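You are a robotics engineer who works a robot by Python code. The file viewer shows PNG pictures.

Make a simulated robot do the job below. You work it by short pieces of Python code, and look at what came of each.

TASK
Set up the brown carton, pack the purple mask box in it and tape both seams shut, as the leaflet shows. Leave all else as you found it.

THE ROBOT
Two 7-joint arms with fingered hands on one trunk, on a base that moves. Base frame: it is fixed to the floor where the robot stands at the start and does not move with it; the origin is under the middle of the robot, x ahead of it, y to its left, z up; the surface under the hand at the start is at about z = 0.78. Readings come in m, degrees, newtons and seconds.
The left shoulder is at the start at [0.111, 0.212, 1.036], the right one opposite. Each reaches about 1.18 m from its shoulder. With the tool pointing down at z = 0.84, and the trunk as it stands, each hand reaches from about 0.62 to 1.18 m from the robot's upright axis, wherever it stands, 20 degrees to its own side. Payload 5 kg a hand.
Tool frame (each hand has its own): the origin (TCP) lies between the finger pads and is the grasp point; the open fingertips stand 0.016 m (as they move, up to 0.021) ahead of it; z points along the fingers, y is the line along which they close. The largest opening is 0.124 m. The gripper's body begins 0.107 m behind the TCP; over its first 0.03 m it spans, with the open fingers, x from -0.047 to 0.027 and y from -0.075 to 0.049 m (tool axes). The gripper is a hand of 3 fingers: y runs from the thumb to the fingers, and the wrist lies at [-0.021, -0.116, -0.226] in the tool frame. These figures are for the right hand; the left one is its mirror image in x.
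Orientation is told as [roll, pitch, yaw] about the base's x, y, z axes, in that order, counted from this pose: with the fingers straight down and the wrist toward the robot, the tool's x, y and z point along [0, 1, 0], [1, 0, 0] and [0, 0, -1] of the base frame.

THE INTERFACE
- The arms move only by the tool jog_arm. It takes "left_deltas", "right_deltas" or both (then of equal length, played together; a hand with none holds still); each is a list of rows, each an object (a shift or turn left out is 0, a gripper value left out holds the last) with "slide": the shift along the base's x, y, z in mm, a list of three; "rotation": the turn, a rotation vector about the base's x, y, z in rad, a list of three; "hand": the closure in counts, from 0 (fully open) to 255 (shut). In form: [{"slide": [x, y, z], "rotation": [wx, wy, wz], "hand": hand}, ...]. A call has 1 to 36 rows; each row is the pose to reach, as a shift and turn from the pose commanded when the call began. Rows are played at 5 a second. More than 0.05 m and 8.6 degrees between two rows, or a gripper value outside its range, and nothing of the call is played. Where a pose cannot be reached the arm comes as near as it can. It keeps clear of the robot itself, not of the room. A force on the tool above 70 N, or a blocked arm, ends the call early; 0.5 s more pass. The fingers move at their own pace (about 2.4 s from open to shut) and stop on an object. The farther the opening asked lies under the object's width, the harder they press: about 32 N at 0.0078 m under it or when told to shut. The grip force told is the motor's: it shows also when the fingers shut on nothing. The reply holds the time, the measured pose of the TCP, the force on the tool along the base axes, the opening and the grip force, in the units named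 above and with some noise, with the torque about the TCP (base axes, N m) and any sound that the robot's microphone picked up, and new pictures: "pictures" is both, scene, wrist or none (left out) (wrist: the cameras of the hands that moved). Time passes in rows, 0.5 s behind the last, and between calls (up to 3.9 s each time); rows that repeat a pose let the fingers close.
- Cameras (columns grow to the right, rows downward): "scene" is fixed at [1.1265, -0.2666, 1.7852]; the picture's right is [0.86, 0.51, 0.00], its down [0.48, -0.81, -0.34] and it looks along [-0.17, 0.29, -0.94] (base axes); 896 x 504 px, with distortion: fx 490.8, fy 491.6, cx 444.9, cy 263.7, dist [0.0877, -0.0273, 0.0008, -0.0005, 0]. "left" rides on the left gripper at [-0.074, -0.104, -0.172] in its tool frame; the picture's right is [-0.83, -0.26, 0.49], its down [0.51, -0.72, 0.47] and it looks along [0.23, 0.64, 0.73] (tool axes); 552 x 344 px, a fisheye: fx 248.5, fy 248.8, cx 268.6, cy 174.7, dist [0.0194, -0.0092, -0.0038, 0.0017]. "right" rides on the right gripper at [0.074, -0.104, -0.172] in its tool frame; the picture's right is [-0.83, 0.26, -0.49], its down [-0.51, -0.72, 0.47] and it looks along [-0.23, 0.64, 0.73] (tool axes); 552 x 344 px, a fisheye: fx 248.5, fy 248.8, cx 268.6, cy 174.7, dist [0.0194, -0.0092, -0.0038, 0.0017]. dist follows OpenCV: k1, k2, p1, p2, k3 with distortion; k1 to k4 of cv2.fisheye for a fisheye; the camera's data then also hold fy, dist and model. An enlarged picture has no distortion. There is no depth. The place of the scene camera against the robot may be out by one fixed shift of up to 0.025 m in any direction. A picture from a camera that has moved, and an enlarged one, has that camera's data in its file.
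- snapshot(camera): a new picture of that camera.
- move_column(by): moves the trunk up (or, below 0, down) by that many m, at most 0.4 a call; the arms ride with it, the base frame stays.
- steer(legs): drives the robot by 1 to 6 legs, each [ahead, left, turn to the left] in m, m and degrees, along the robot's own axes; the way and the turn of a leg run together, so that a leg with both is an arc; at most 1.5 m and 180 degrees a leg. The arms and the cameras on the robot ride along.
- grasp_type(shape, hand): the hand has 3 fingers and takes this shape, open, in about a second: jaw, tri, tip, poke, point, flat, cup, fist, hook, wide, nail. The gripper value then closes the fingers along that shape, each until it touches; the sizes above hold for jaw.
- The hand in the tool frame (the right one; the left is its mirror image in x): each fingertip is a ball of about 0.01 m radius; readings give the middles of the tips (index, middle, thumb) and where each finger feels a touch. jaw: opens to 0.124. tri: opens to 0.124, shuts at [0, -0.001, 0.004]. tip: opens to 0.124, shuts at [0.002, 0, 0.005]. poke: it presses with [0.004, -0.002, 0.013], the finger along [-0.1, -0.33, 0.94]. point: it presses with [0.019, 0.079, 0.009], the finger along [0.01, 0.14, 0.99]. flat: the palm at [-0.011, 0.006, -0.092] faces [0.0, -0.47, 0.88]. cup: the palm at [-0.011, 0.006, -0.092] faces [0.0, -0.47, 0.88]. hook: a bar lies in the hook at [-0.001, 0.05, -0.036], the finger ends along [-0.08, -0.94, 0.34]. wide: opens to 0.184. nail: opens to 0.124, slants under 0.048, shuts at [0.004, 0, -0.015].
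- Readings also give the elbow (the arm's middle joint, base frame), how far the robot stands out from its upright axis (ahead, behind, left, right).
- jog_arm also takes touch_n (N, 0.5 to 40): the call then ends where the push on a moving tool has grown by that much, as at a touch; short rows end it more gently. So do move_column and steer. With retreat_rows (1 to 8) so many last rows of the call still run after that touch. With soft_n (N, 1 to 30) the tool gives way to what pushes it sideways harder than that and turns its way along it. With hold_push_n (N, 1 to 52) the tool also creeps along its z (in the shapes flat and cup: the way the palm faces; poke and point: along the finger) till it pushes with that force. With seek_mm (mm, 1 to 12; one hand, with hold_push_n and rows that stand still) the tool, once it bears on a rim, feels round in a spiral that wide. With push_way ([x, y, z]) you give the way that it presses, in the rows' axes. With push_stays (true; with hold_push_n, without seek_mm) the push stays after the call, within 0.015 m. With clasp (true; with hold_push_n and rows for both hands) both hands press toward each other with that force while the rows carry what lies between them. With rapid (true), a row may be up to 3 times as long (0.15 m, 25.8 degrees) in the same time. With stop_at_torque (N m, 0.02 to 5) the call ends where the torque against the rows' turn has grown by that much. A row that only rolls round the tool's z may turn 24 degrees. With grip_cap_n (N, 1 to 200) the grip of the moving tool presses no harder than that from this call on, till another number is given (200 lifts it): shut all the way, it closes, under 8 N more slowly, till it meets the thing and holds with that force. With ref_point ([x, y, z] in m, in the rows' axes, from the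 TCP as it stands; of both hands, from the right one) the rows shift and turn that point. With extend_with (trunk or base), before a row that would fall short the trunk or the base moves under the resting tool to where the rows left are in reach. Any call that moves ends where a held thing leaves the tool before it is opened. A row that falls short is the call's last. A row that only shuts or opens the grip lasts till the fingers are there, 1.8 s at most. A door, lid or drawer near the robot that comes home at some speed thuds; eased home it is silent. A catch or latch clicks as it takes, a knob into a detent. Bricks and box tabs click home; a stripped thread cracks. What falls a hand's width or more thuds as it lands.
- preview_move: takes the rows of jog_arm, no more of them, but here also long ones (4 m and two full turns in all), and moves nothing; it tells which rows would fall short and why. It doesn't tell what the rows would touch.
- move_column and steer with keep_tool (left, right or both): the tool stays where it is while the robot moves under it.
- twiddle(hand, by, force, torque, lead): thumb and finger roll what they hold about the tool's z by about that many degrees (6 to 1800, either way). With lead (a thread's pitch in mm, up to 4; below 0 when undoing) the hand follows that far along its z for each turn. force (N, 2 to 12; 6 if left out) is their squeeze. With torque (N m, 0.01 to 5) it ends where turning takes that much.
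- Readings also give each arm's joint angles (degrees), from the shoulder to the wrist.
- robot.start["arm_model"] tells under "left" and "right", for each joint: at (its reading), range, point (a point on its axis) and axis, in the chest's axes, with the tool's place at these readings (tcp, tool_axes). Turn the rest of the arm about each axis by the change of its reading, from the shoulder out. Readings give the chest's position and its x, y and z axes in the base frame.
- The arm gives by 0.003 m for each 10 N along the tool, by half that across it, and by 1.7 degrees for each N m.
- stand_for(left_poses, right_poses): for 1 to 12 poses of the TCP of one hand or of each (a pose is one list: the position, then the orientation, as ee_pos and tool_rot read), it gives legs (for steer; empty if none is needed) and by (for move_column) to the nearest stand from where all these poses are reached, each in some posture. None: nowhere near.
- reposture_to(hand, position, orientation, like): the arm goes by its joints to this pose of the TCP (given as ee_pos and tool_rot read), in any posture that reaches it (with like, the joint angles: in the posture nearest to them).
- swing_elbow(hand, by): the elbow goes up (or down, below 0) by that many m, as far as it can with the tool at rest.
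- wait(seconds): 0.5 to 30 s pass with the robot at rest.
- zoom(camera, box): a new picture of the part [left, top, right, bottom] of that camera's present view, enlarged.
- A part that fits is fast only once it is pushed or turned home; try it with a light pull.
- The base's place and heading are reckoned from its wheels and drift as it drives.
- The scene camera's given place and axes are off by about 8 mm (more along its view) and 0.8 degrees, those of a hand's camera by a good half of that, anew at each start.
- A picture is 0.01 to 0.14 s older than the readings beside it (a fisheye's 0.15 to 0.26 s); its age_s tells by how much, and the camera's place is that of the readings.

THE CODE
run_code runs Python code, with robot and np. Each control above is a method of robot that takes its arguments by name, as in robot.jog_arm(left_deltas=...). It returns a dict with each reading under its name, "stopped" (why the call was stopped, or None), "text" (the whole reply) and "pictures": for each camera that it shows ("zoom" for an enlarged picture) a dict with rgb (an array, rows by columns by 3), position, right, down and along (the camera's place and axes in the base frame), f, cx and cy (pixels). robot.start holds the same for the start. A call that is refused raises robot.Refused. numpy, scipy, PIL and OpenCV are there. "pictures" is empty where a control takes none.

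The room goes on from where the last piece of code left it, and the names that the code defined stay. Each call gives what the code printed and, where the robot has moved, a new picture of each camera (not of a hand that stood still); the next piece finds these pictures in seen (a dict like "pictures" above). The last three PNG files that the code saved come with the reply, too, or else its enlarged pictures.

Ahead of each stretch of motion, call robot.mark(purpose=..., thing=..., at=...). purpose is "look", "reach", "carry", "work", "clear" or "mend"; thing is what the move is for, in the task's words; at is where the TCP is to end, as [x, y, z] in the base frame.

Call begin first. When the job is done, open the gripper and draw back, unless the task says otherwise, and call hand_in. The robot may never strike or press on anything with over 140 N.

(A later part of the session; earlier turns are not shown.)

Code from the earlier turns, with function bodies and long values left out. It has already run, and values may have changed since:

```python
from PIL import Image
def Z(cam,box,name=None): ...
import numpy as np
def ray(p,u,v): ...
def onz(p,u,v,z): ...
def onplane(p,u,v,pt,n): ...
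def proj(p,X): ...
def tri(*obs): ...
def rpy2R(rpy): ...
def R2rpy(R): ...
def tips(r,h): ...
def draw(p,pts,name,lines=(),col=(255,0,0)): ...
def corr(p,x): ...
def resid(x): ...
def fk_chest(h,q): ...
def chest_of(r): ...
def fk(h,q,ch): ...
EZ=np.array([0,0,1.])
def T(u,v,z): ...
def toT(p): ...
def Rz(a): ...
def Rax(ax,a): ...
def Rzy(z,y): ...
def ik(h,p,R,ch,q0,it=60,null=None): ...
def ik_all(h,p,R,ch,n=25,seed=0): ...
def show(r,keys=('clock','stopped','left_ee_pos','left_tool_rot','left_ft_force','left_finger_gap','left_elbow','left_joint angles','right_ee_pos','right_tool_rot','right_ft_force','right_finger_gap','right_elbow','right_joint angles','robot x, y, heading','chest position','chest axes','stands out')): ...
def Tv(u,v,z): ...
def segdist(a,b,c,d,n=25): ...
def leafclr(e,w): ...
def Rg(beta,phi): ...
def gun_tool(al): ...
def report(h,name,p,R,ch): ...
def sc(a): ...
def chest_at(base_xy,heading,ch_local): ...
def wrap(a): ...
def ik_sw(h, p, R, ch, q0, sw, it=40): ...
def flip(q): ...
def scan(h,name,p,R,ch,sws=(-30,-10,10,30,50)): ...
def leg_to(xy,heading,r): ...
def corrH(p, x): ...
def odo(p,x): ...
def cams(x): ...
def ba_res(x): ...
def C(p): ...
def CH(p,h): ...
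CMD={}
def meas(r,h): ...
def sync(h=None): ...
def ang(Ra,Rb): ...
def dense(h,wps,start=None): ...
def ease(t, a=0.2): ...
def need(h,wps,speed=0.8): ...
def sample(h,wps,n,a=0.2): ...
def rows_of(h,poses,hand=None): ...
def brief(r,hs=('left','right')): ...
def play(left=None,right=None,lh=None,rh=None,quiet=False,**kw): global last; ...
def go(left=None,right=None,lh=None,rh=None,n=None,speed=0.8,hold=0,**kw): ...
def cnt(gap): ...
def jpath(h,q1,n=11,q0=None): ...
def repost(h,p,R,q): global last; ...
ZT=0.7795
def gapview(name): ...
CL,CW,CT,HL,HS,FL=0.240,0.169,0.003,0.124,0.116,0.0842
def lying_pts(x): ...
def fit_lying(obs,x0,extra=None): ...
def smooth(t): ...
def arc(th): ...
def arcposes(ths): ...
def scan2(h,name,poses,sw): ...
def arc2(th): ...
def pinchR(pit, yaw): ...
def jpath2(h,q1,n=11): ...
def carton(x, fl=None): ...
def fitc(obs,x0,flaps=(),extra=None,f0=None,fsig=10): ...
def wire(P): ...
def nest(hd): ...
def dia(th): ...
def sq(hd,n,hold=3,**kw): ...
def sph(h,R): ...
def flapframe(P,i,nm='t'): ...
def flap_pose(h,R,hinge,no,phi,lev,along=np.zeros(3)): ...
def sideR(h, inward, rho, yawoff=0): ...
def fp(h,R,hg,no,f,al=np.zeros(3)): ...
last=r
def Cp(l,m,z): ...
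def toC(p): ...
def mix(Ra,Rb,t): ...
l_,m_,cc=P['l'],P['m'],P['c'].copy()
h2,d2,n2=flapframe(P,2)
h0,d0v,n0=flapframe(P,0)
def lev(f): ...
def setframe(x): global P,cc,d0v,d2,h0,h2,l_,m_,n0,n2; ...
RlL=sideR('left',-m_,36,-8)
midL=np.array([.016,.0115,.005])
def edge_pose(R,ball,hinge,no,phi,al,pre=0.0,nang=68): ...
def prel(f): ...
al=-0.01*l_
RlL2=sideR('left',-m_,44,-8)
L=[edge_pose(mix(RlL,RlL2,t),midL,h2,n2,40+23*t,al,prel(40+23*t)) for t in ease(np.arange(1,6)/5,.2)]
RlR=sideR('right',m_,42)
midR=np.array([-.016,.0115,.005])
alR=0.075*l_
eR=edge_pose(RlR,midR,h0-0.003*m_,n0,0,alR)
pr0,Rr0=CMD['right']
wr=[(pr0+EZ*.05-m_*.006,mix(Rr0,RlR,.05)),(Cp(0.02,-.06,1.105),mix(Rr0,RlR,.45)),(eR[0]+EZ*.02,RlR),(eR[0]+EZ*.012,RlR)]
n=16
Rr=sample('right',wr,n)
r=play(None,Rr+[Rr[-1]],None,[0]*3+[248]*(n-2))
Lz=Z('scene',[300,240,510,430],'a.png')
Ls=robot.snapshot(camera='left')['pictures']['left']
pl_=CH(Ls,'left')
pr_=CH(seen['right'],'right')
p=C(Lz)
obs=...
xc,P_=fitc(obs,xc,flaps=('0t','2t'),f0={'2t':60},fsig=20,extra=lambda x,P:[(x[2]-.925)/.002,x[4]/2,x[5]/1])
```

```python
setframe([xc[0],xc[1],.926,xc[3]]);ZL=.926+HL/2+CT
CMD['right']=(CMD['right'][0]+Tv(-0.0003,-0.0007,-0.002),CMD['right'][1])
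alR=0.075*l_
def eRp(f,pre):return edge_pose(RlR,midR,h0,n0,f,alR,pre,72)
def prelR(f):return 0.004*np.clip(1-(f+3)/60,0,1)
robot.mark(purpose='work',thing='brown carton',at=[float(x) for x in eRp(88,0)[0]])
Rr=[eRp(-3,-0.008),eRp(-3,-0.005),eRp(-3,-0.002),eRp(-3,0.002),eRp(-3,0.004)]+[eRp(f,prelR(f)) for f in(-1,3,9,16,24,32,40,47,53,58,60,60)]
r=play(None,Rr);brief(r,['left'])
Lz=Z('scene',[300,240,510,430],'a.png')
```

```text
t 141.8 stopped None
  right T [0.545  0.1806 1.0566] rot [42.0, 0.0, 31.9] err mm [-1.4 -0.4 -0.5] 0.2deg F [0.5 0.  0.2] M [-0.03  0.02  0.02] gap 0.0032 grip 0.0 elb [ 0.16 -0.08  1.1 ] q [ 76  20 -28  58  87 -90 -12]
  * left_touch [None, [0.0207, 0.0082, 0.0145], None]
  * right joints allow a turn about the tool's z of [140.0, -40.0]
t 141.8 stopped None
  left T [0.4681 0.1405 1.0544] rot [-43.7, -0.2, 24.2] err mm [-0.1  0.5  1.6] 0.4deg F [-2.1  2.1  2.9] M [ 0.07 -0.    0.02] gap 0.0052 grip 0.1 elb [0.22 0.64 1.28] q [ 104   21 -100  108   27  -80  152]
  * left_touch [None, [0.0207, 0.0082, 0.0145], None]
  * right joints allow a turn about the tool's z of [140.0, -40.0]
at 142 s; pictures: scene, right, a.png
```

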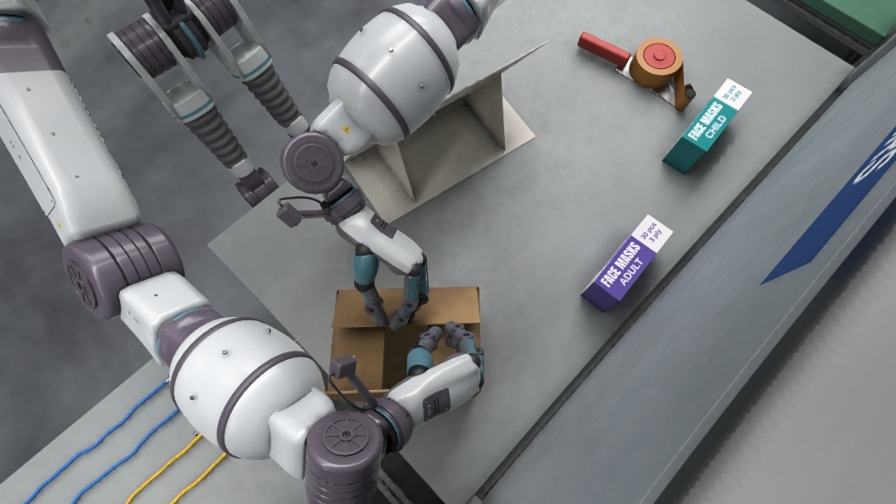

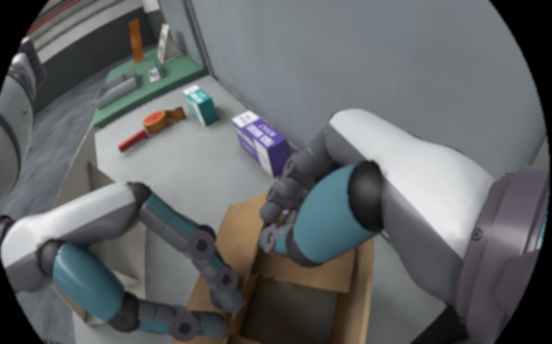

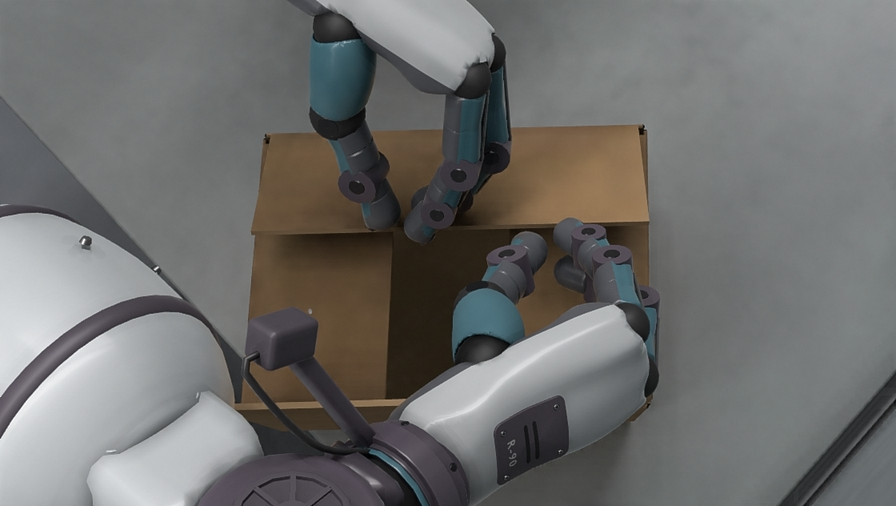

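```python
p=C(Lz);ed=[toC(onz(p,u,v,1.0722)) for u,v in((235,406),(400,403))];print(ed)
me=ed[1][1]+(ed[1][1]-ed[0][1])/(ed[1][0]-ed[0][0])*(0.075-ed[1][0])*0.5;print(me)
f0_=np.degrees(np.arcsin((me+CW/2+CT/2)/FL));print(f0_)
print(last['right_fingertips'])
def eRp(f,pre):return edge_pose(RlR,midR,h0,n0,f,alR,pre,56)
robot.mark(purpose='mend',thing='brown carton',at=[float(x) for x in eRp(f0_,0)[0]])
pr0,_=CMD['right'];e0=eRp(f0_,0)[0]
r=go(right=[(pr0+EZ*.045-m_*.025,RlR),(e0+EZ*.016+m_*.008,RlR),(e0+EZ*.007,RlR)],n=7)
r=play(None,[(e0+EZ*(.007-.002*(i+1)),RlR) for i in range(9)],touch_n=6)
print([toC(x) for x in tips(r,'right')]);print((meas(r,'right')[0]-e0)@np.array([l_,m_,EZ]).T)
```

```text
[array([-0.109 , -0.0869,  1.0722]), array([-0.0208, -0.0876,  1.0722])]
-0.08798177179404927
-1.3486656284498277
[[0.0096, 0.0112, 0.0054], [-0.0159, 0.0108, 0.0051], [-0.0003, -0.0123, 0.0026]]
t 144.1 stopped None
  right T [0.6023 0.1294 1.1017] rot [42.0, 0.0, 31.9] err mm [-0.8  3.3 -0.5] 0.2deg F [-0.  -0.2 -0.2] M [-0.02  0.01  0.01] gap 0.0032 grip 0.1 elb [ 0.21 -0.05  1.2 ] q [ 89  17 -28  35  86 -95 -23]
  * left_touch [None, [0.0208, 0.0081, 0.0155], None]
  * right joints allow a turn about the tool's z of [120.0, -10.0]
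t 146.4 stopped stopped in row 9 (right hand): the force on the tool changed by as much as was asked; the commanded pose now lies on the row's line, as far along as the tool got
  right T [0.6046 0.1274 1.0895] rot [42.0, 0.0, 31.9] err mm [0. 0. 0.] 0.2deg F [ 0.5 -0.4  0.4] M [ 0.01 -0.02  0.  ] gap 0.0042 grip 0.2 elb [ 0.21 -0.05  1.2 ] q [ 89  17 -28  34  86 -94 -24]
  * left_touch [None, [0.0214, 0.0066, 0.0144], None]
  * right_touch [None, [-0.0106, 0.008, 0.0158], [-0.008, -0.0151, 0.0155]]
  * right joints allow a turn about the tool's z of [120.0, -10.0]
  * stopped in row 9 (right hand) the force on the tool changed by as much as was asked; the commanded pose now lies on the row's line, as far along as the tool got
[array([ 0.0765, -0.0762,  1.0919]), array([ 0.0768, -0.0955,  1.0745]), array([ 0.0531, -0.0856,  1.0874])]
[ 0.002  -0.0001 -0.0057]
at 146 s; pictures: scene, right
```

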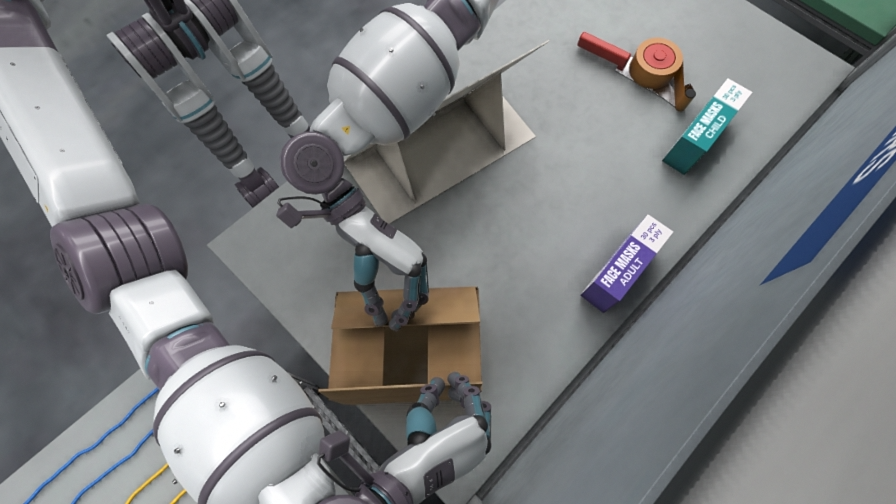

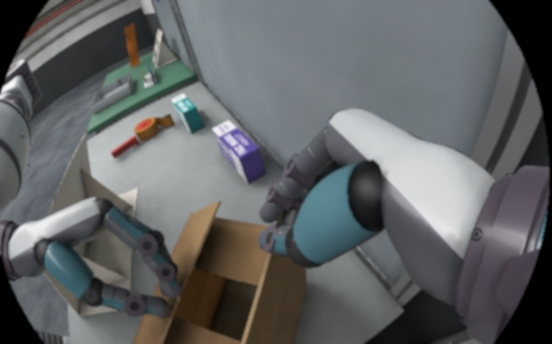

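```python
CMD['right']=(meas(last,'right')[0],RlR)
def eR2(f,pre):return edge_pose(RlR,midR,h0,n0,f,alR,pre,15)[0]
dR0=CMD['right'][0]-eR2(2.5,0);print(dR0@np.array([l_,m_,EZ]).T)
def prelR(f):return 0.004*np.clip(1-(f-10)/50,0,1)
robot.mark(purpose='work',thing='brown carton',at=[float(x) for x in eR2(88,0)])
Rr=[(eR2(2.5,0.002)+dR0,RlR),(eR2(3,0.004)+dR0,RlR)]+[(eR2(f,prelR(f))+dR0,RlR) for f in(5,9,15,22,30,38,46,53,58,61,61)]
r=play(None,Rr);brief(r,['left'])
Lz=Z('scene',[300,240,510,430],'a.png')
```

```text
[ 0.002  -0.0015  0.0001]
t 149.5 stopped None
  right T [0.5538 0.1745 1.0521] rot [41.8, -0.1, 31.9] err mm [-0.9 -1.3  0.8] 0.3deg F [ 0.9 -2.3  3.8] M [-0.06 -0.09  0.01] gap 0.0029 grip 0.0 elb [ 0.16 -0.07  1.11] q [ 77  19 -26  55  86 -91 -14]
  * left_touch [None, [0.0215, 0.0079, 0.0151], None]
  * right_touch [None, [-0.0213, 0.0071, 0.0145], None]
  * right joints allow a turn about the tool's z of [140.0, -40.0]
t 149.5 stopped None
  left T [0.4657 0.1409 1.0562] rot [-43.5, -0.1, 24.3] err mm [-2.5  0.9  3.4] 0.6deg F [-1.5  0.   3. ] M [0.02 0.03 0.05] gap 0.005 grip 0.0 elb [0.23 0.64 1.28] q [ 104   21 -100  108   27  -80  152]
  * left_touch [None, [0.0215, 0.0079, 0.0151], None]
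  * right_touch [None, [-0.0213, 0.0071, 0.0145], None]
  * right joints allow a turn about the tool's z of [140.0, -40.0]
at 150 s; pictures: scene, right, a.png
```

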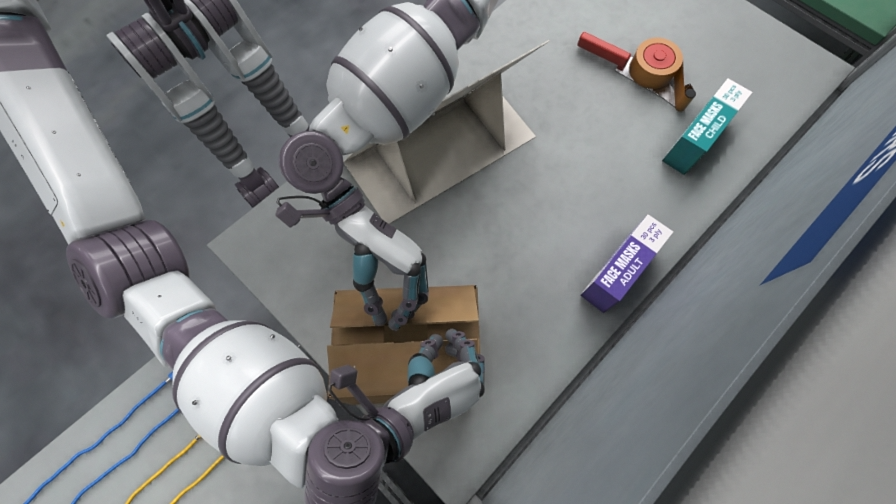

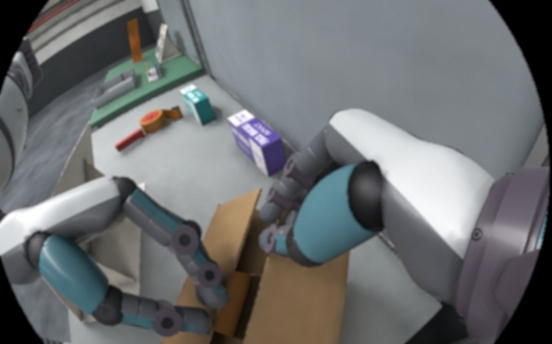

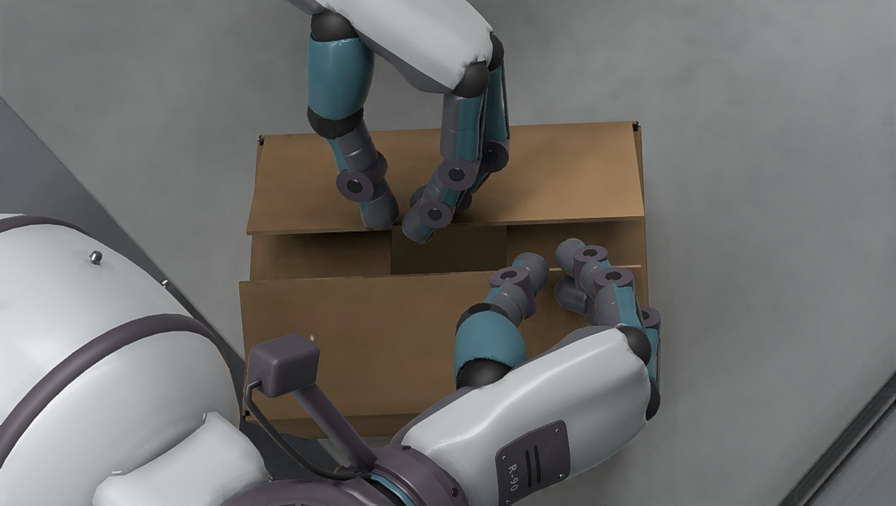

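```python
p=C(Lz)
obs=[(p,'f0ta',239,282),(p,'f0tb',641,266),(p,'f2ta',645,217),(p,'f2tb',247,233),(p,'w2ta',638,122),(p,'w2tb',259,136),(p,'w0ta',245,421)]
xc,P_=fitc(obs,xc,flaps=('0t','2t'),f0={'2t':58,'0t':58},fsig=20,extra=lambda x,P:[(x[2]-.926)/.001,x[4]/1,x[5]/.5])
setframe([xc[0],xc[1],.926,xc[3]])
bl=CMD['left'][0]+CMD['left'][1]@midL;br=CMD['right'][0]+CMD['right'][1]@midR
print(toC(bl),toC(br),[toC(tips(last,h)[1]) for h in('left','right')])
bl0,br0=toC(bl),toC(br)
tl_=np.array([bl0[0],0.008,ZL+0.0105-0.002]);tr_=np.array([br0[0],-0.0005,ZL+0.0105-0.002])
def arcto(a,b,t):
    q=a+(b-a)*t;q[1]=a[1]+(b[1]-a[1])*(1-(1-t)**1.7);return Cp(*q)
ts=list(ease(np.arange(1,9)/8,.2))+[1,1,1]
RLc,RRc=CMD['left'][1],CMD['right'][1]
r=play([(arcto(bl0,tl_,t)-RLc@midL,RLc) for t in ts],[(arcto(br0,tr_,t)-RRc@midR,RRc) for t in ts])
print([toC(tips(last,h)[1]) for h in('left','right')])
Lz=Z('scene',[300,240,510,430],'a.png')
```

```text
fit [ 0.4948  0.1414  0.9264 46.8752  0.3874  0.3015 88.5733] {'0t': np.float64(59.7), '2t': np.float64(56.2)} rms 0.47
[-0.0066  0.0247  1.0381] [ 0.0774 -0.0288  1.0368] [array([-0.0078,  0.0274,  1.0417]), array([ 0.0759, -0.0282,  1.0389])]
t 151.9 stopped None
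  left T [0.4798 0.129  1.0167] rot [-43.9, -0.1, 24.2] err mm [-0.6  0.4  2.5] 0.2deg F [-0.8  0.3  2.9] M [0.03 0.01 0.04] gap 0.0049 grip 0.1 elb [0.22 0.62 1.25] q [ 101   19 -101  104   24  -78  153]
  right T [0.5337 0.1937 1.0154] rot [41.8, -0.3, 31.9] err mm [-0.2 -1.4  1.5] 0.4deg F [ 1.9 -0.5  4.4] M [ 0.   -0.13  0.01] gap 0.0031 grip 0.1 elb [ 0.15 -0.07  1.07] q [ 72  19 -26  60  85 -89 -13]
  * left_mean force [-0.24, 0.61, 1.91]
  * left_touch [None, [0.0212, 0.008, 0.0166], None]
  * right_mean force [2.01, -0.31, 5.43]
  * right_touch [None, [-0.0213, 0.0104, 0.0156], None]
  * left joints allow a turn about the tool's z of [110.0, -80.0]
  * right joints allow a turn about the tool's z of [140.0, -40.0]
[array([-0.0065,  0.0082,  1.0025]), array([0.0774, 0.0002, 1.0018])]
at 152 s; pictures: scene, right, left, a.png
```

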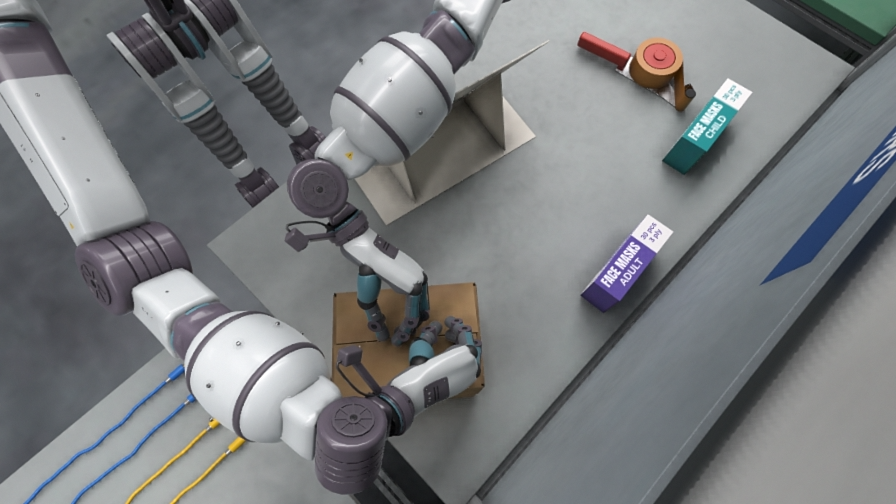

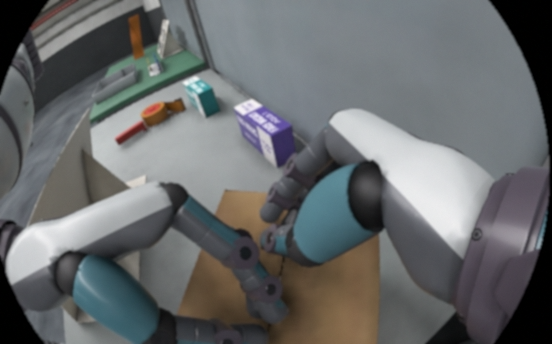

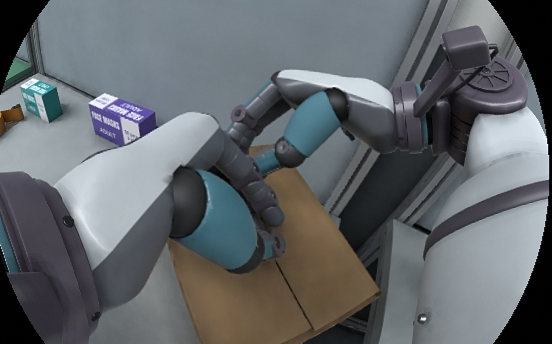

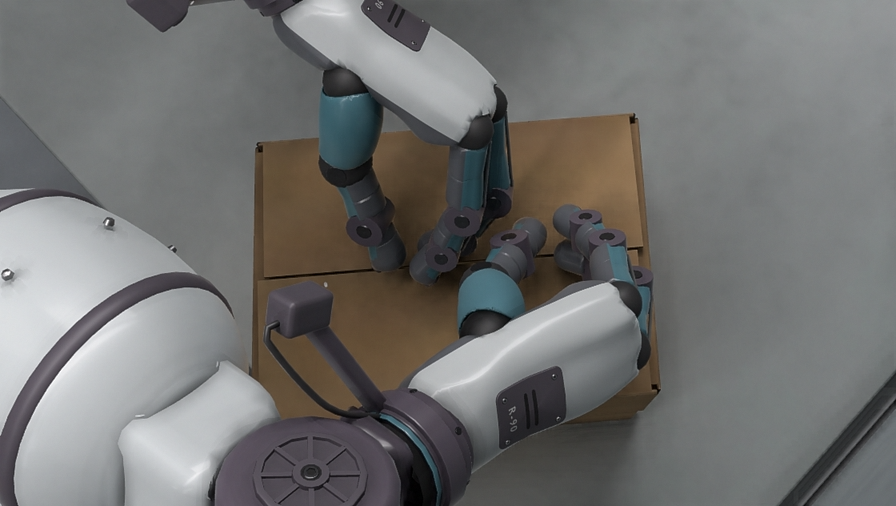

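```python
p=C(Lz);pl_=CH(seen['left'],'left')
obs=[(p,'f0ta',257,282),(p,'f2ta',638,247),(p,'f2tb',263,276),(p,'w2ta',635,114),(p,'w2tb',257,143),(p,'w0tb',660,394),(p,'f0bb',636,417),(pl_,'w0ta',381,294)]
xc,P_=fitc(obs,xc,flaps=('0t','2t'),f0={'2t':90,'0t':90},fsig=1,extra=lambda x,P:[(x[2]-.926)/.001,x[4]/1,x[5]/.5])
setframe([xc[0],xc[1],.926,xc[3]])
print([toC(tips(last,h)[1]) for h in('left','right')],[toC(onz(p,u,v,ZL)) for u,v in((262,279),(370,270),(545,255),(636,248))])
pl0,pr0=CMD['left'][0],CMD['right'][0]
r=play([(pl0-EZ*.0015,RLc)]+[(pl0-EZ*.003,RLc)]*3,[(pr0-EZ*.0005,RRc)]+[(pr0-EZ*.001,RRc)]*3)
print([toC(tips(last,h)[1]) for h in('left','right')])
```

```text
fit [ 0.4966  0.1435  0.927  48.9972 -0.1345 -0.6864 89.3629] {'0t': np.float64(89.8), '2t': np.float64(89.6)} rms 1.17
[array([-0.0089,  0.0085,  1.0025]), array([ 0.0746, -0.0027,  1.0018])] [array([-0.1167, -0.0002,  0.991 ]), array([-0.0506,  0.0002,  0.991 ]), array([0.0574, 0.001 , 0.991 ]), array([0.1139, 0.0009, 0.991 ])]
t 152.9 stopped None
  left T [0.4798 0.1293 1.0143] rot [-43.8, -0.3, 24.2] err mm [-0.6  0.7  3.1] 0.4deg F [ 2.2 -0.1  4.9] M [ 0.02 -0.1  -0.02] gap 0.0055 grip 0.0 elb [0.23 0.62 1.26] q [ 101   19 -101  104   24  -78  153]
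  right T [0.5337 0.1939 1.0145] rot [41.8, -0.1, 32.0] err mm [-0.2 -1.2  1.6] 0.2deg F [0.5 0.6 4.1] M [ 0.   -0.04  0.01] gap 0.003 grip 0.1 elb [ 0.14 -0.07  1.07] q [ 72  19 -26  60  85 -89 -13]
  * left_mean force [1.65, -1.14, 4.27]
  * left_touch [None, [0.0209, 0.009, 0.0147], None]
  * right_mean force [0.14, 1.27, 3.85]
  * right_touch [None, [-0.0215, 0.0116, 0.0134], None]
  * left joints allow a turn about the tool's z of [110.0, -80.0]
  * right joints allow a turn about the tool's z of [140.0, -40.0]
[array([-0.0086,  0.0087,  1.0002]), array([ 0.0735, -0.0039,  1.0008])]
at 153 s; pictures: scene
```

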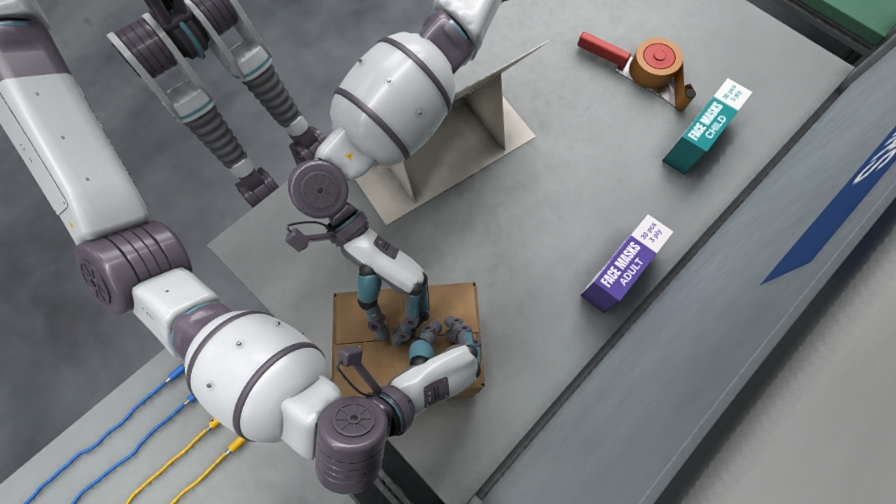

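```python
piv=Cp(.2,0,0);pl0,pr0=CMD['left'][0]-EZ*.001,CMD['right'][0]-EZ*.001
def about(p,R,a):Q=Rz(a);return (piv+Q@(p-piv),Q@R)
robot.mark(purpose='carry',thing='brown carton',at=[float(x) for x in about(pr0,RRc,-20)[0]])
n=14;as_=list(-20*ease(np.arange(1,n+1)/n,.2))+[-20]*2
r=play([about(pl0,RLc,a) for a in as_],[about(pr0,RRc,a) for a in as_])
Lz=Z('scene',[290,200,510,400],'a.png')
```

```text
t 156.2 stopped None
  left T [0.4308 0.188  1.0122] rot [-43.8, -0.5, 4.2] err mm [-1.8 -1.   2. ] 0.6deg F [ 0.5 -1.3  3.7] M [ 0.   -0.02 -0.01] gap 0.005 grip 0.1 elb [0.18 0.73 1.28] q [ 104   34 -105  114   21  -57  142]
  right T [0.5053 0.2314 1.0139] rot [41.8, -0.4, 12.2] err mm [-0.3 -1.8  2. ] 0.5deg F [ 0.4 -0.7  5.8] M [-0.04 -0.14 -0.02] gap 0.0032 grip 0.1 elb [ 0.09 -0.1   1.02] q [ 61  24 -26  84  75 -74  13]
  * left_mean force [0.11, -1.37, 3.5]
  * left_touch [None, [0.0211, 0.008, 0.0153], None]
  * right_mean force [0.16, -1.02, 5.83]
  * right_touch [None, [-0.0219, 0.0097, 0.0126], None]
  * left joints allow a turn about the tool's z of [360.0, -90.0]
  * right joints allow a turn about the tool's z of [160.0, -100.0]
at 156 s; pictures: scene, right, left, a.png
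```

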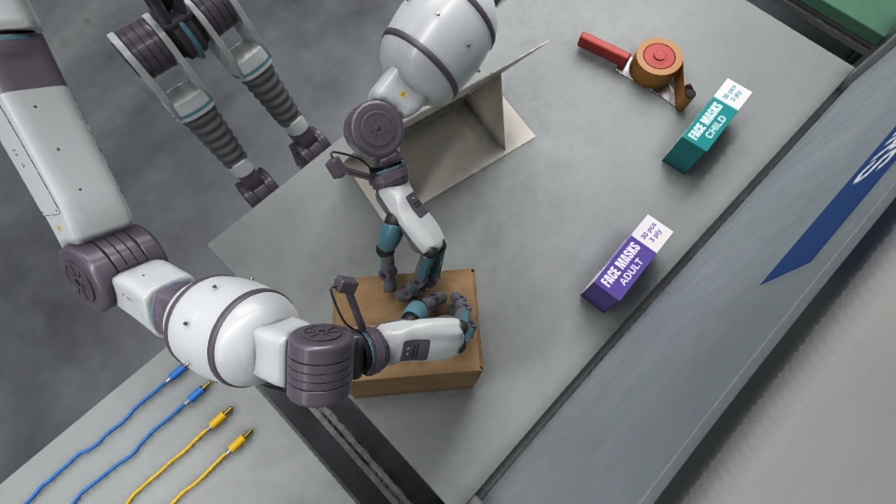

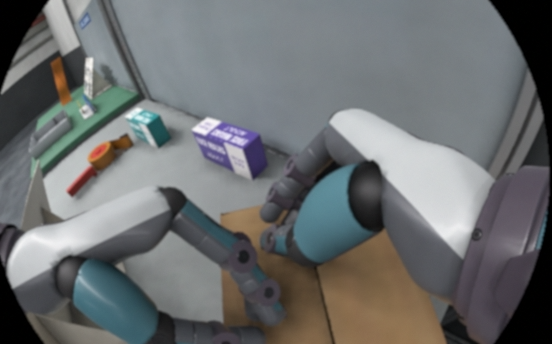

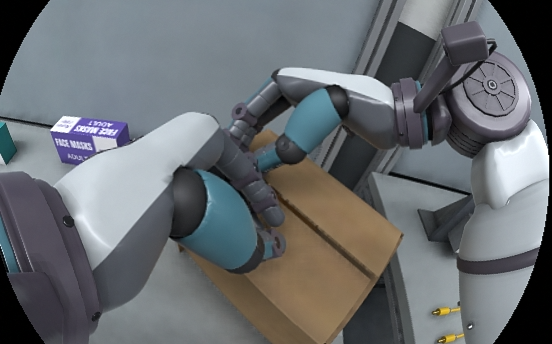

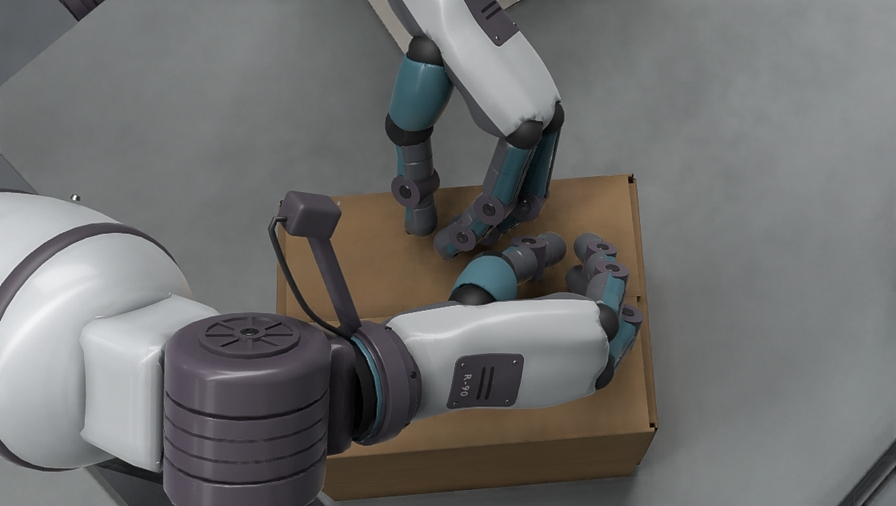

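```python
p=C(Lz);pl_=CH(seen['left'],'left');pr_=CH(seen['right'],'right')
a=Z('left',[230,130,420,320],'a.png');La=a
b=Z('right',[210,190,400,340],'b.png')
obs=[(p,'f2ta',641,297),(p,'w2ta',633,175),(p,'w0tb',658,428),(p,'f0bb',634,474),(p,'f0ba',334,500),(pl_,'w0ta',404,236),(pr_,'w2ta',220,213)]
xc,P_=fitc(obs,xc,flaps=('0t','2t'),f0={'2t':90,'0t':90},fsig=3,extra=lambda x,P:[(x[2]-.926)/.001,x[4]/1,x[5]/.5])
setframe([xc[0],xc[1],.926,xc[3]])
print([toC(x) for h in('left','right') for x in tips(last,h)]);print([toT(c) for c in P_['cs']])
```

```text
fit [ 0.4787  0.1599  0.926  49.0097 -3.0597  0.1077 88.9961] {'0t': np.float64(90.0), '2t': np.float64(91.5)} rms 1.12
[array([-0.0048,  0.0419,  1.0155]), array([0.0037, 0.0552, 0.9984]), array([-0.0213,  0.0588,  1.0104]), array([0.0859, 0.0325, 1.0164]), array([0.0798, 0.0141, 0.9997]), array([0.0613, 0.0344, 1.0109])]
[array([0.4627, 0.0128, 0.9307]), array([0.6201, 0.194 , 0.9303]), array([0.4947, 0.3069, 0.9212]), array([0.3372, 0.1257, 0.9217])]
at 156 s; pictures: a.png, b.png
```

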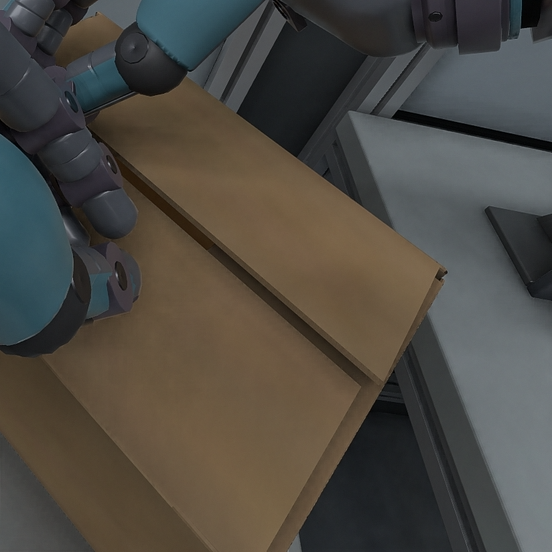

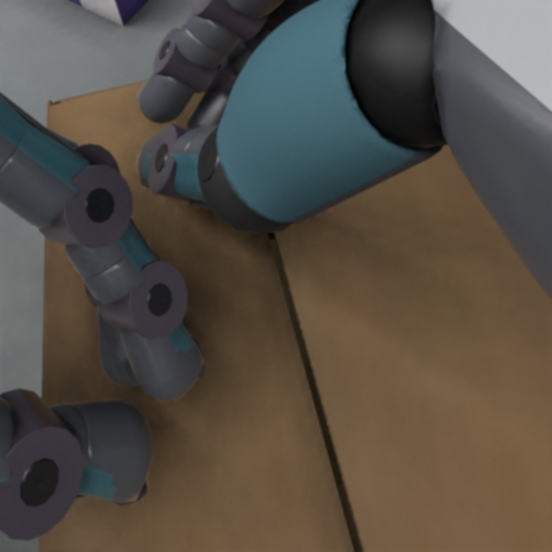

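```python
print(toT(onz(p,634,474,ZT)),toT(onz(p,334,500,ZT)))
Lq=Z('scene',[440,330,500,400],'a.png')
Lb=Z('left',[170,230,330,343],'b.png')
```

```text
[0.6256 0.1869 0.7795] [0.4701 0.0064 0.7795]
at 156 s; pictures: a.png, b.png
```

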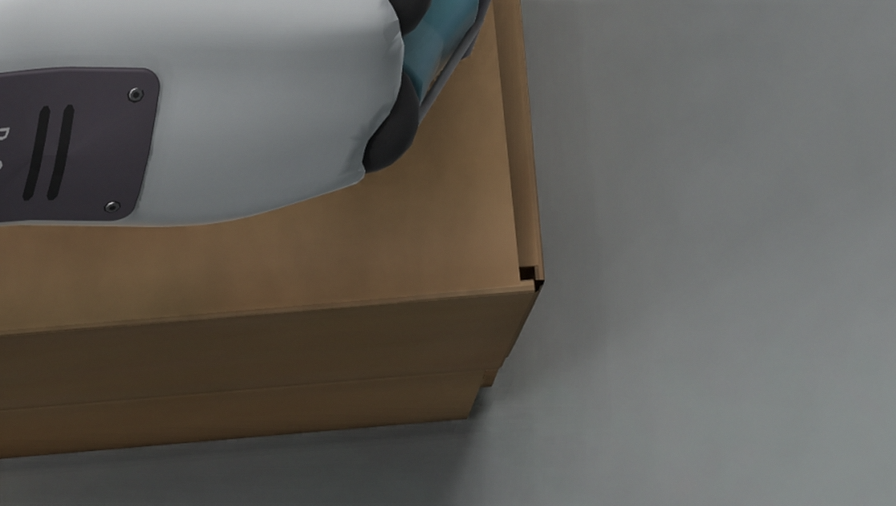

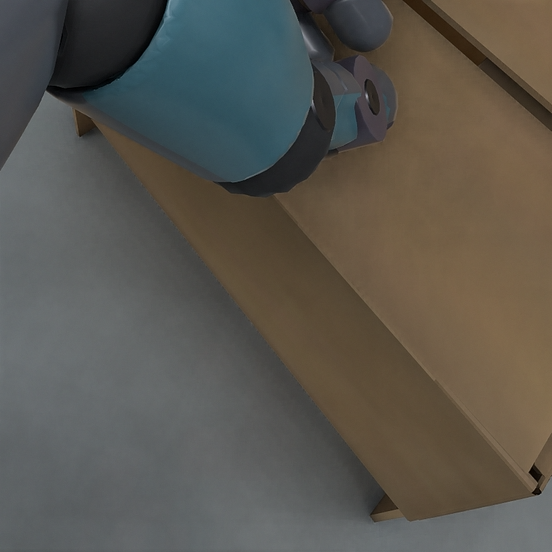

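```python
a=Z('left',[220,100,320,200],'a.png')
b=Z('scene',[425,280,490,335],'b.png')
c=Z('left',[340,215,420,300],'c.png')
r=robot.wait(seconds=0.5);last=r;brief(r)
```

```text
t 156.7 stopped None
  left T [0.4308 0.188  1.0122] rot [-43.8, -0.5, 4.2] err mm [-1.8 -1.   2. ] 0.6deg F [ 1.  -0.9  4.1] M [-0.01 -0.03  0.  ] gap 0.005 grip 0.0 elb [0.18 0.73 1.28] q [ 104   34 -105  114   21  -57  142]
  right T [0.5053 0.2313 1.0138] rot [41.8, -0.4, 12.2] err mm [-0.3 -1.9  1.9] 0.5deg F [ 1.3 -0.7  4.7] M [-0.04 -0.11 -0.01] gap 0.0032 grip 0.0 elb [ 0.09 -0.1   1.02] q [ 61  24 -26  84  75 -74  12]
  * left_mean force [0.73, -0.95, 4.12]
  * left_touch [None, [0.0211, 0.0083, 0.0156], None]
  * right_mean force [0.05, -0.63, 5.69]
  * right_touch [None, [-0.0222, 0.0109, 0.0139], None]
at 157 s; pictures: scene, a.png, b.png, c.png
```

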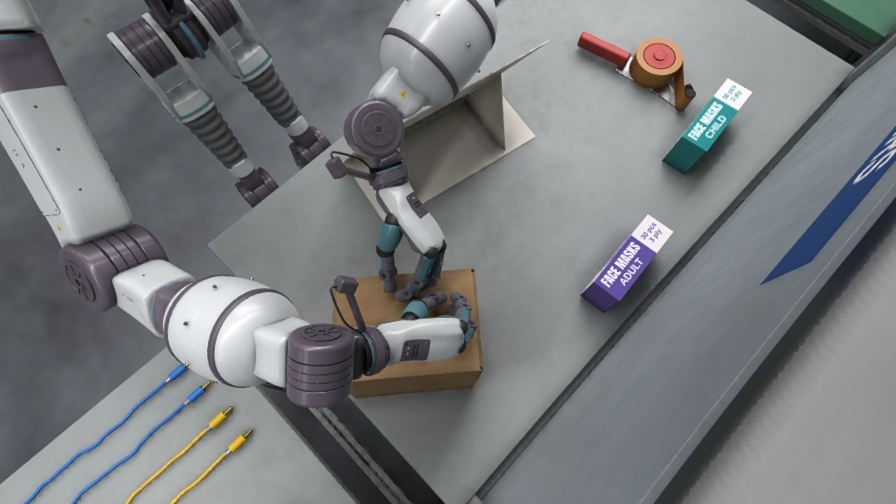

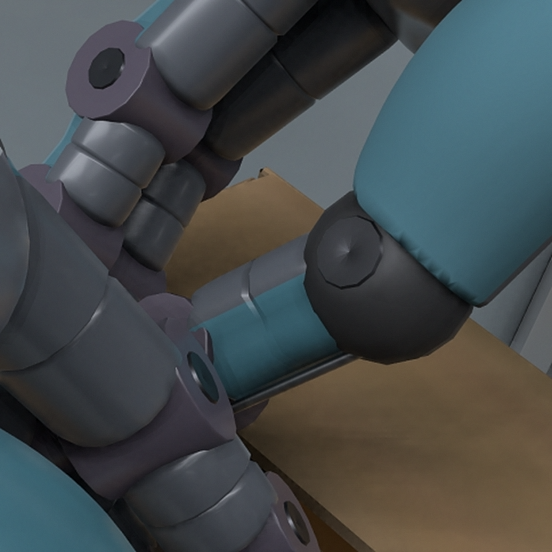

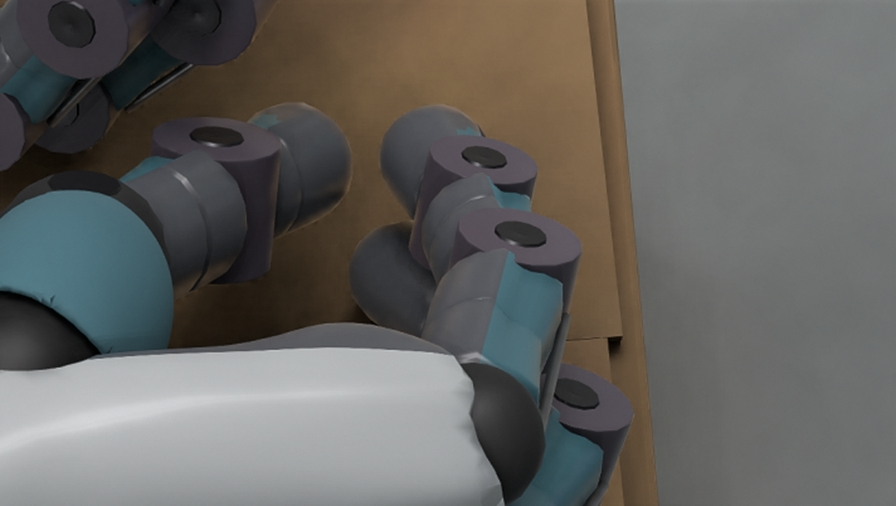

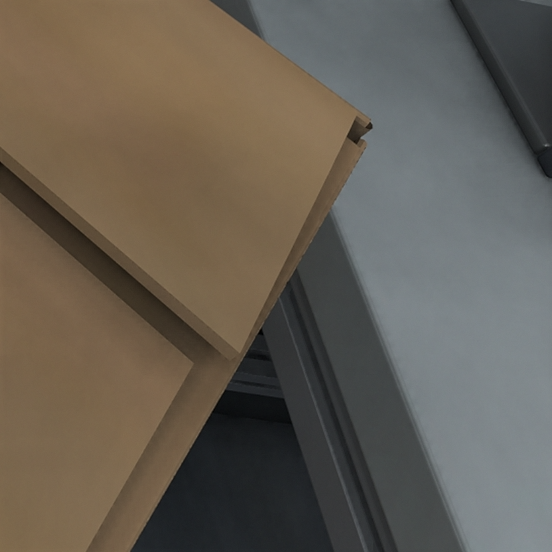

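```python
robot.mark(purpose='mend',thing='brown carton',at=[float(x) for x in CMD['right'][0]-0.016*m_])
pl0,RLc=CMD['left'];pr0,RRc=CMD['right']
dl=[-.002,-.005,-.007,-.008,-.008,-.008,-.008,-.008,-.008,-.008]
dr=[(-.002,0),(-.005,0),(-.007,0.001),(-.010,.004),(-.014,.0065),(-.0175,.007),(-.018,.005),(-.018,.002),(-.018,.0005),(-.018,.0005)]
r=play([(pl0+m_*d+EZ*.0015*min(1,(i+1)/3),RLc) for i,d in enumerate(dl)],[(pr0+m_*a+EZ*b,RRc) for a,b in dr])
Lz=Z('scene',[290,200,510,400],'a.png');b=Z('scene',[425,280,490,335],'b.png');Sb=b
```

```text
t 159.2 stopped None
  left T [0.439  0.1842 1.0139] rot [-43.6, -0.4, 4.2] err mm [0.4 0.5 2.2] 0.6deg F [ 0.7 -0.3  3.7] M [ 0.03 -0.04 -0.03] gap 0.0049 grip 0.1 elb [0.18 0.73 1.27] q [ 104   33 -104  113   22  -57  141]
  right T [0.5191 0.2199 1.0125] rot [41.7, -0.3, 12.3] err mm [-0.2 -1.5  0.1] 0.5deg F [ 0.8 -0.3  6.8] M [-0.03 -0.11  0.  ] gap 0.0034 grip 0.0 elb [ 0.09 -0.1   1.02] q [ 62  23 -25  81  76 -75  10]
  * left_touch [None, [0.0208, 0.0077, 0.0163], None]
  * right_touch [None, [-0.0208, 0.0113, 0.0119], None]
  * left joints allow a turn about the tool's z of [360.0, -90.0]
  * right joints allow a turn about the tool's z of [150.0, -90.0]
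at 159 s; pictures: scene, right, left, a.png, b.png
```

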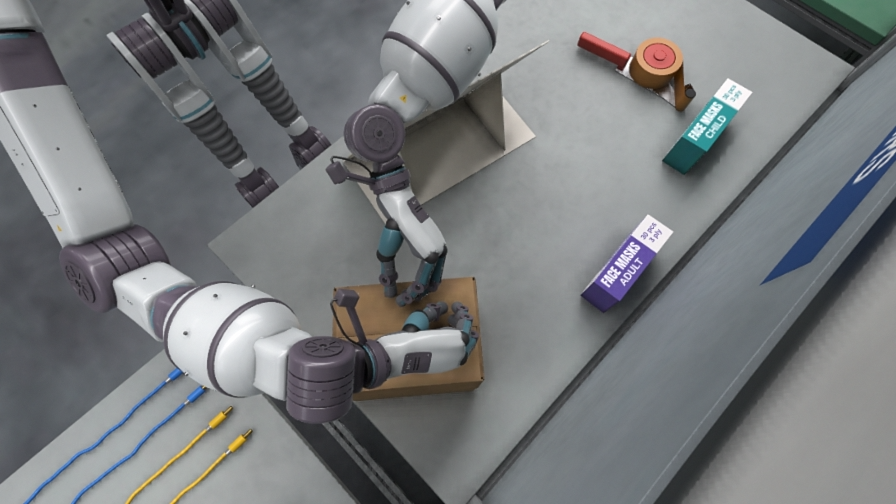

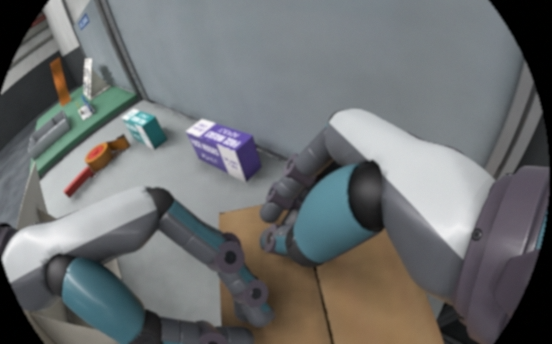

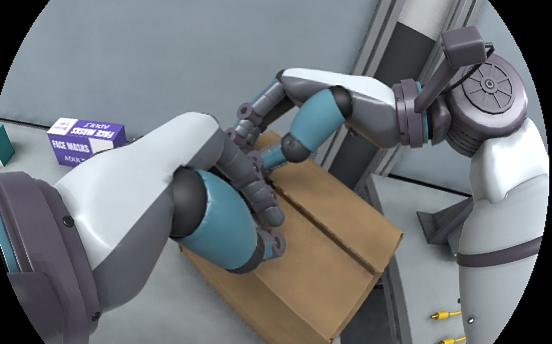

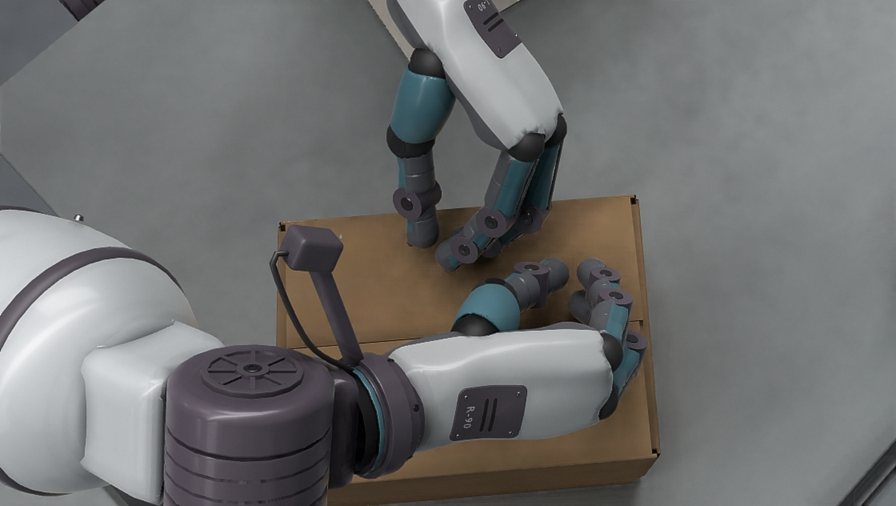

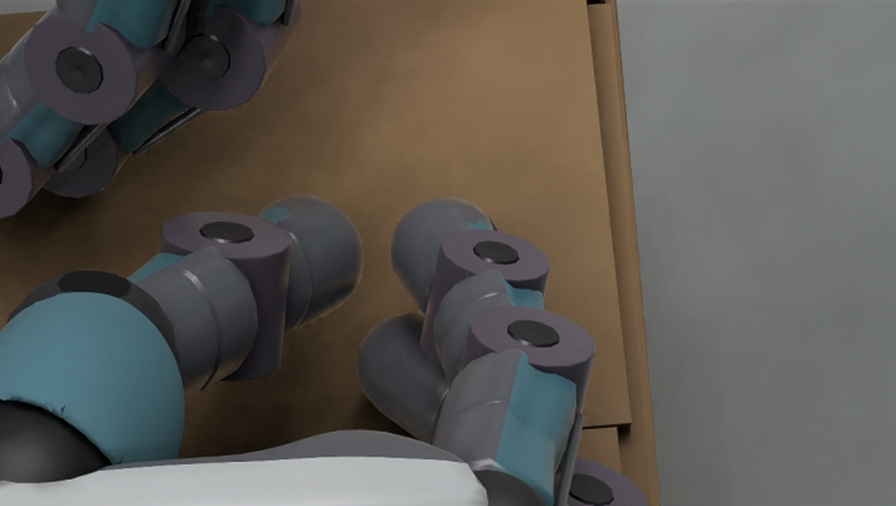

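```python
p=C(Lz);pl_=CH(seen['left'],'left');pr_=CH(seen['right'],'right')
obs=[(p,'f2ta',643,321),(C(Sb),'f2ta',631,426),(p,'w2ta',636,196),(p,'w2tb',279,224),(p,'w0tb',660,455),(p,'f0bb',638,482),(pl_,'w0ta',404,235),(pl_,'f0ta',379,277),(pr_,'w2ta',219,212)]
xc,P_=fitc(obs,xc,flaps=('0t','2t','0b'),f0={'2t':91,'0t':87},fsig=4,extra=lambda x,P:[(x[2]-.925)/.003,x[4]/3,x[5]/.5])
def setframe_top(P_):
    global l_,m_,cc,ZL,up_
    l_=P_['l'].copy();l_[2]=0;l_/=np.linalg.norm(l_);m_=np.cross(EZ,l_);t=P_['c']+P_['up']*(HL/2+CT);cc=t.copy();cc[2]=0;ZL=t[2];up_=P_['up']
setframe_top(P_);print(ZL,toT(cc))
print([toC(x) for h in('left','right') for x in tips(last,h)],[toC(P_[k]) for k in('f0ta','f0tb','f2ta','f2tb')])
print([toC(onz(p,u,v,ZL)) for u,v in((290,348),(440,339),(643,321))])
```

```text
fit [ 0.4898  0.1503  0.9262 49.1179 -0.8098 -0.8763 89.0561] {'0t': np.float64(86.2), '2t': np.float64(91.0), '0b': np.float64(1.8)} rms 1.08
0.9911783278463054 [0.4884 0.1502 0.    ]
[array([-0.0013,  0.0469,  1.0172]), array([0.0075, 0.0606, 0.9994]), array([-0.0178,  0.0639,  1.0121]), array([0.0873, 0.0281, 1.0149]), array([0.0806, 0.011 , 0.9986]), array([0.0626, 0.03  , 1.0096])] [array([-0.1184, -0.0005,  0.9935]), array([ 0.1155, -0.0005,  0.997 ]), array([0.1184, 0.0002, 0.99  ]), array([-0.1155,  0.0002,  0.9865])]
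[array([-0.1126,  0.0007,  0.9912]), array([-0.015 , -0.0013,  0.9912]), array([ 0.1184, -0.0002,  0.9912])]
at 159 s; pictures: none, as the robot has not moved
```

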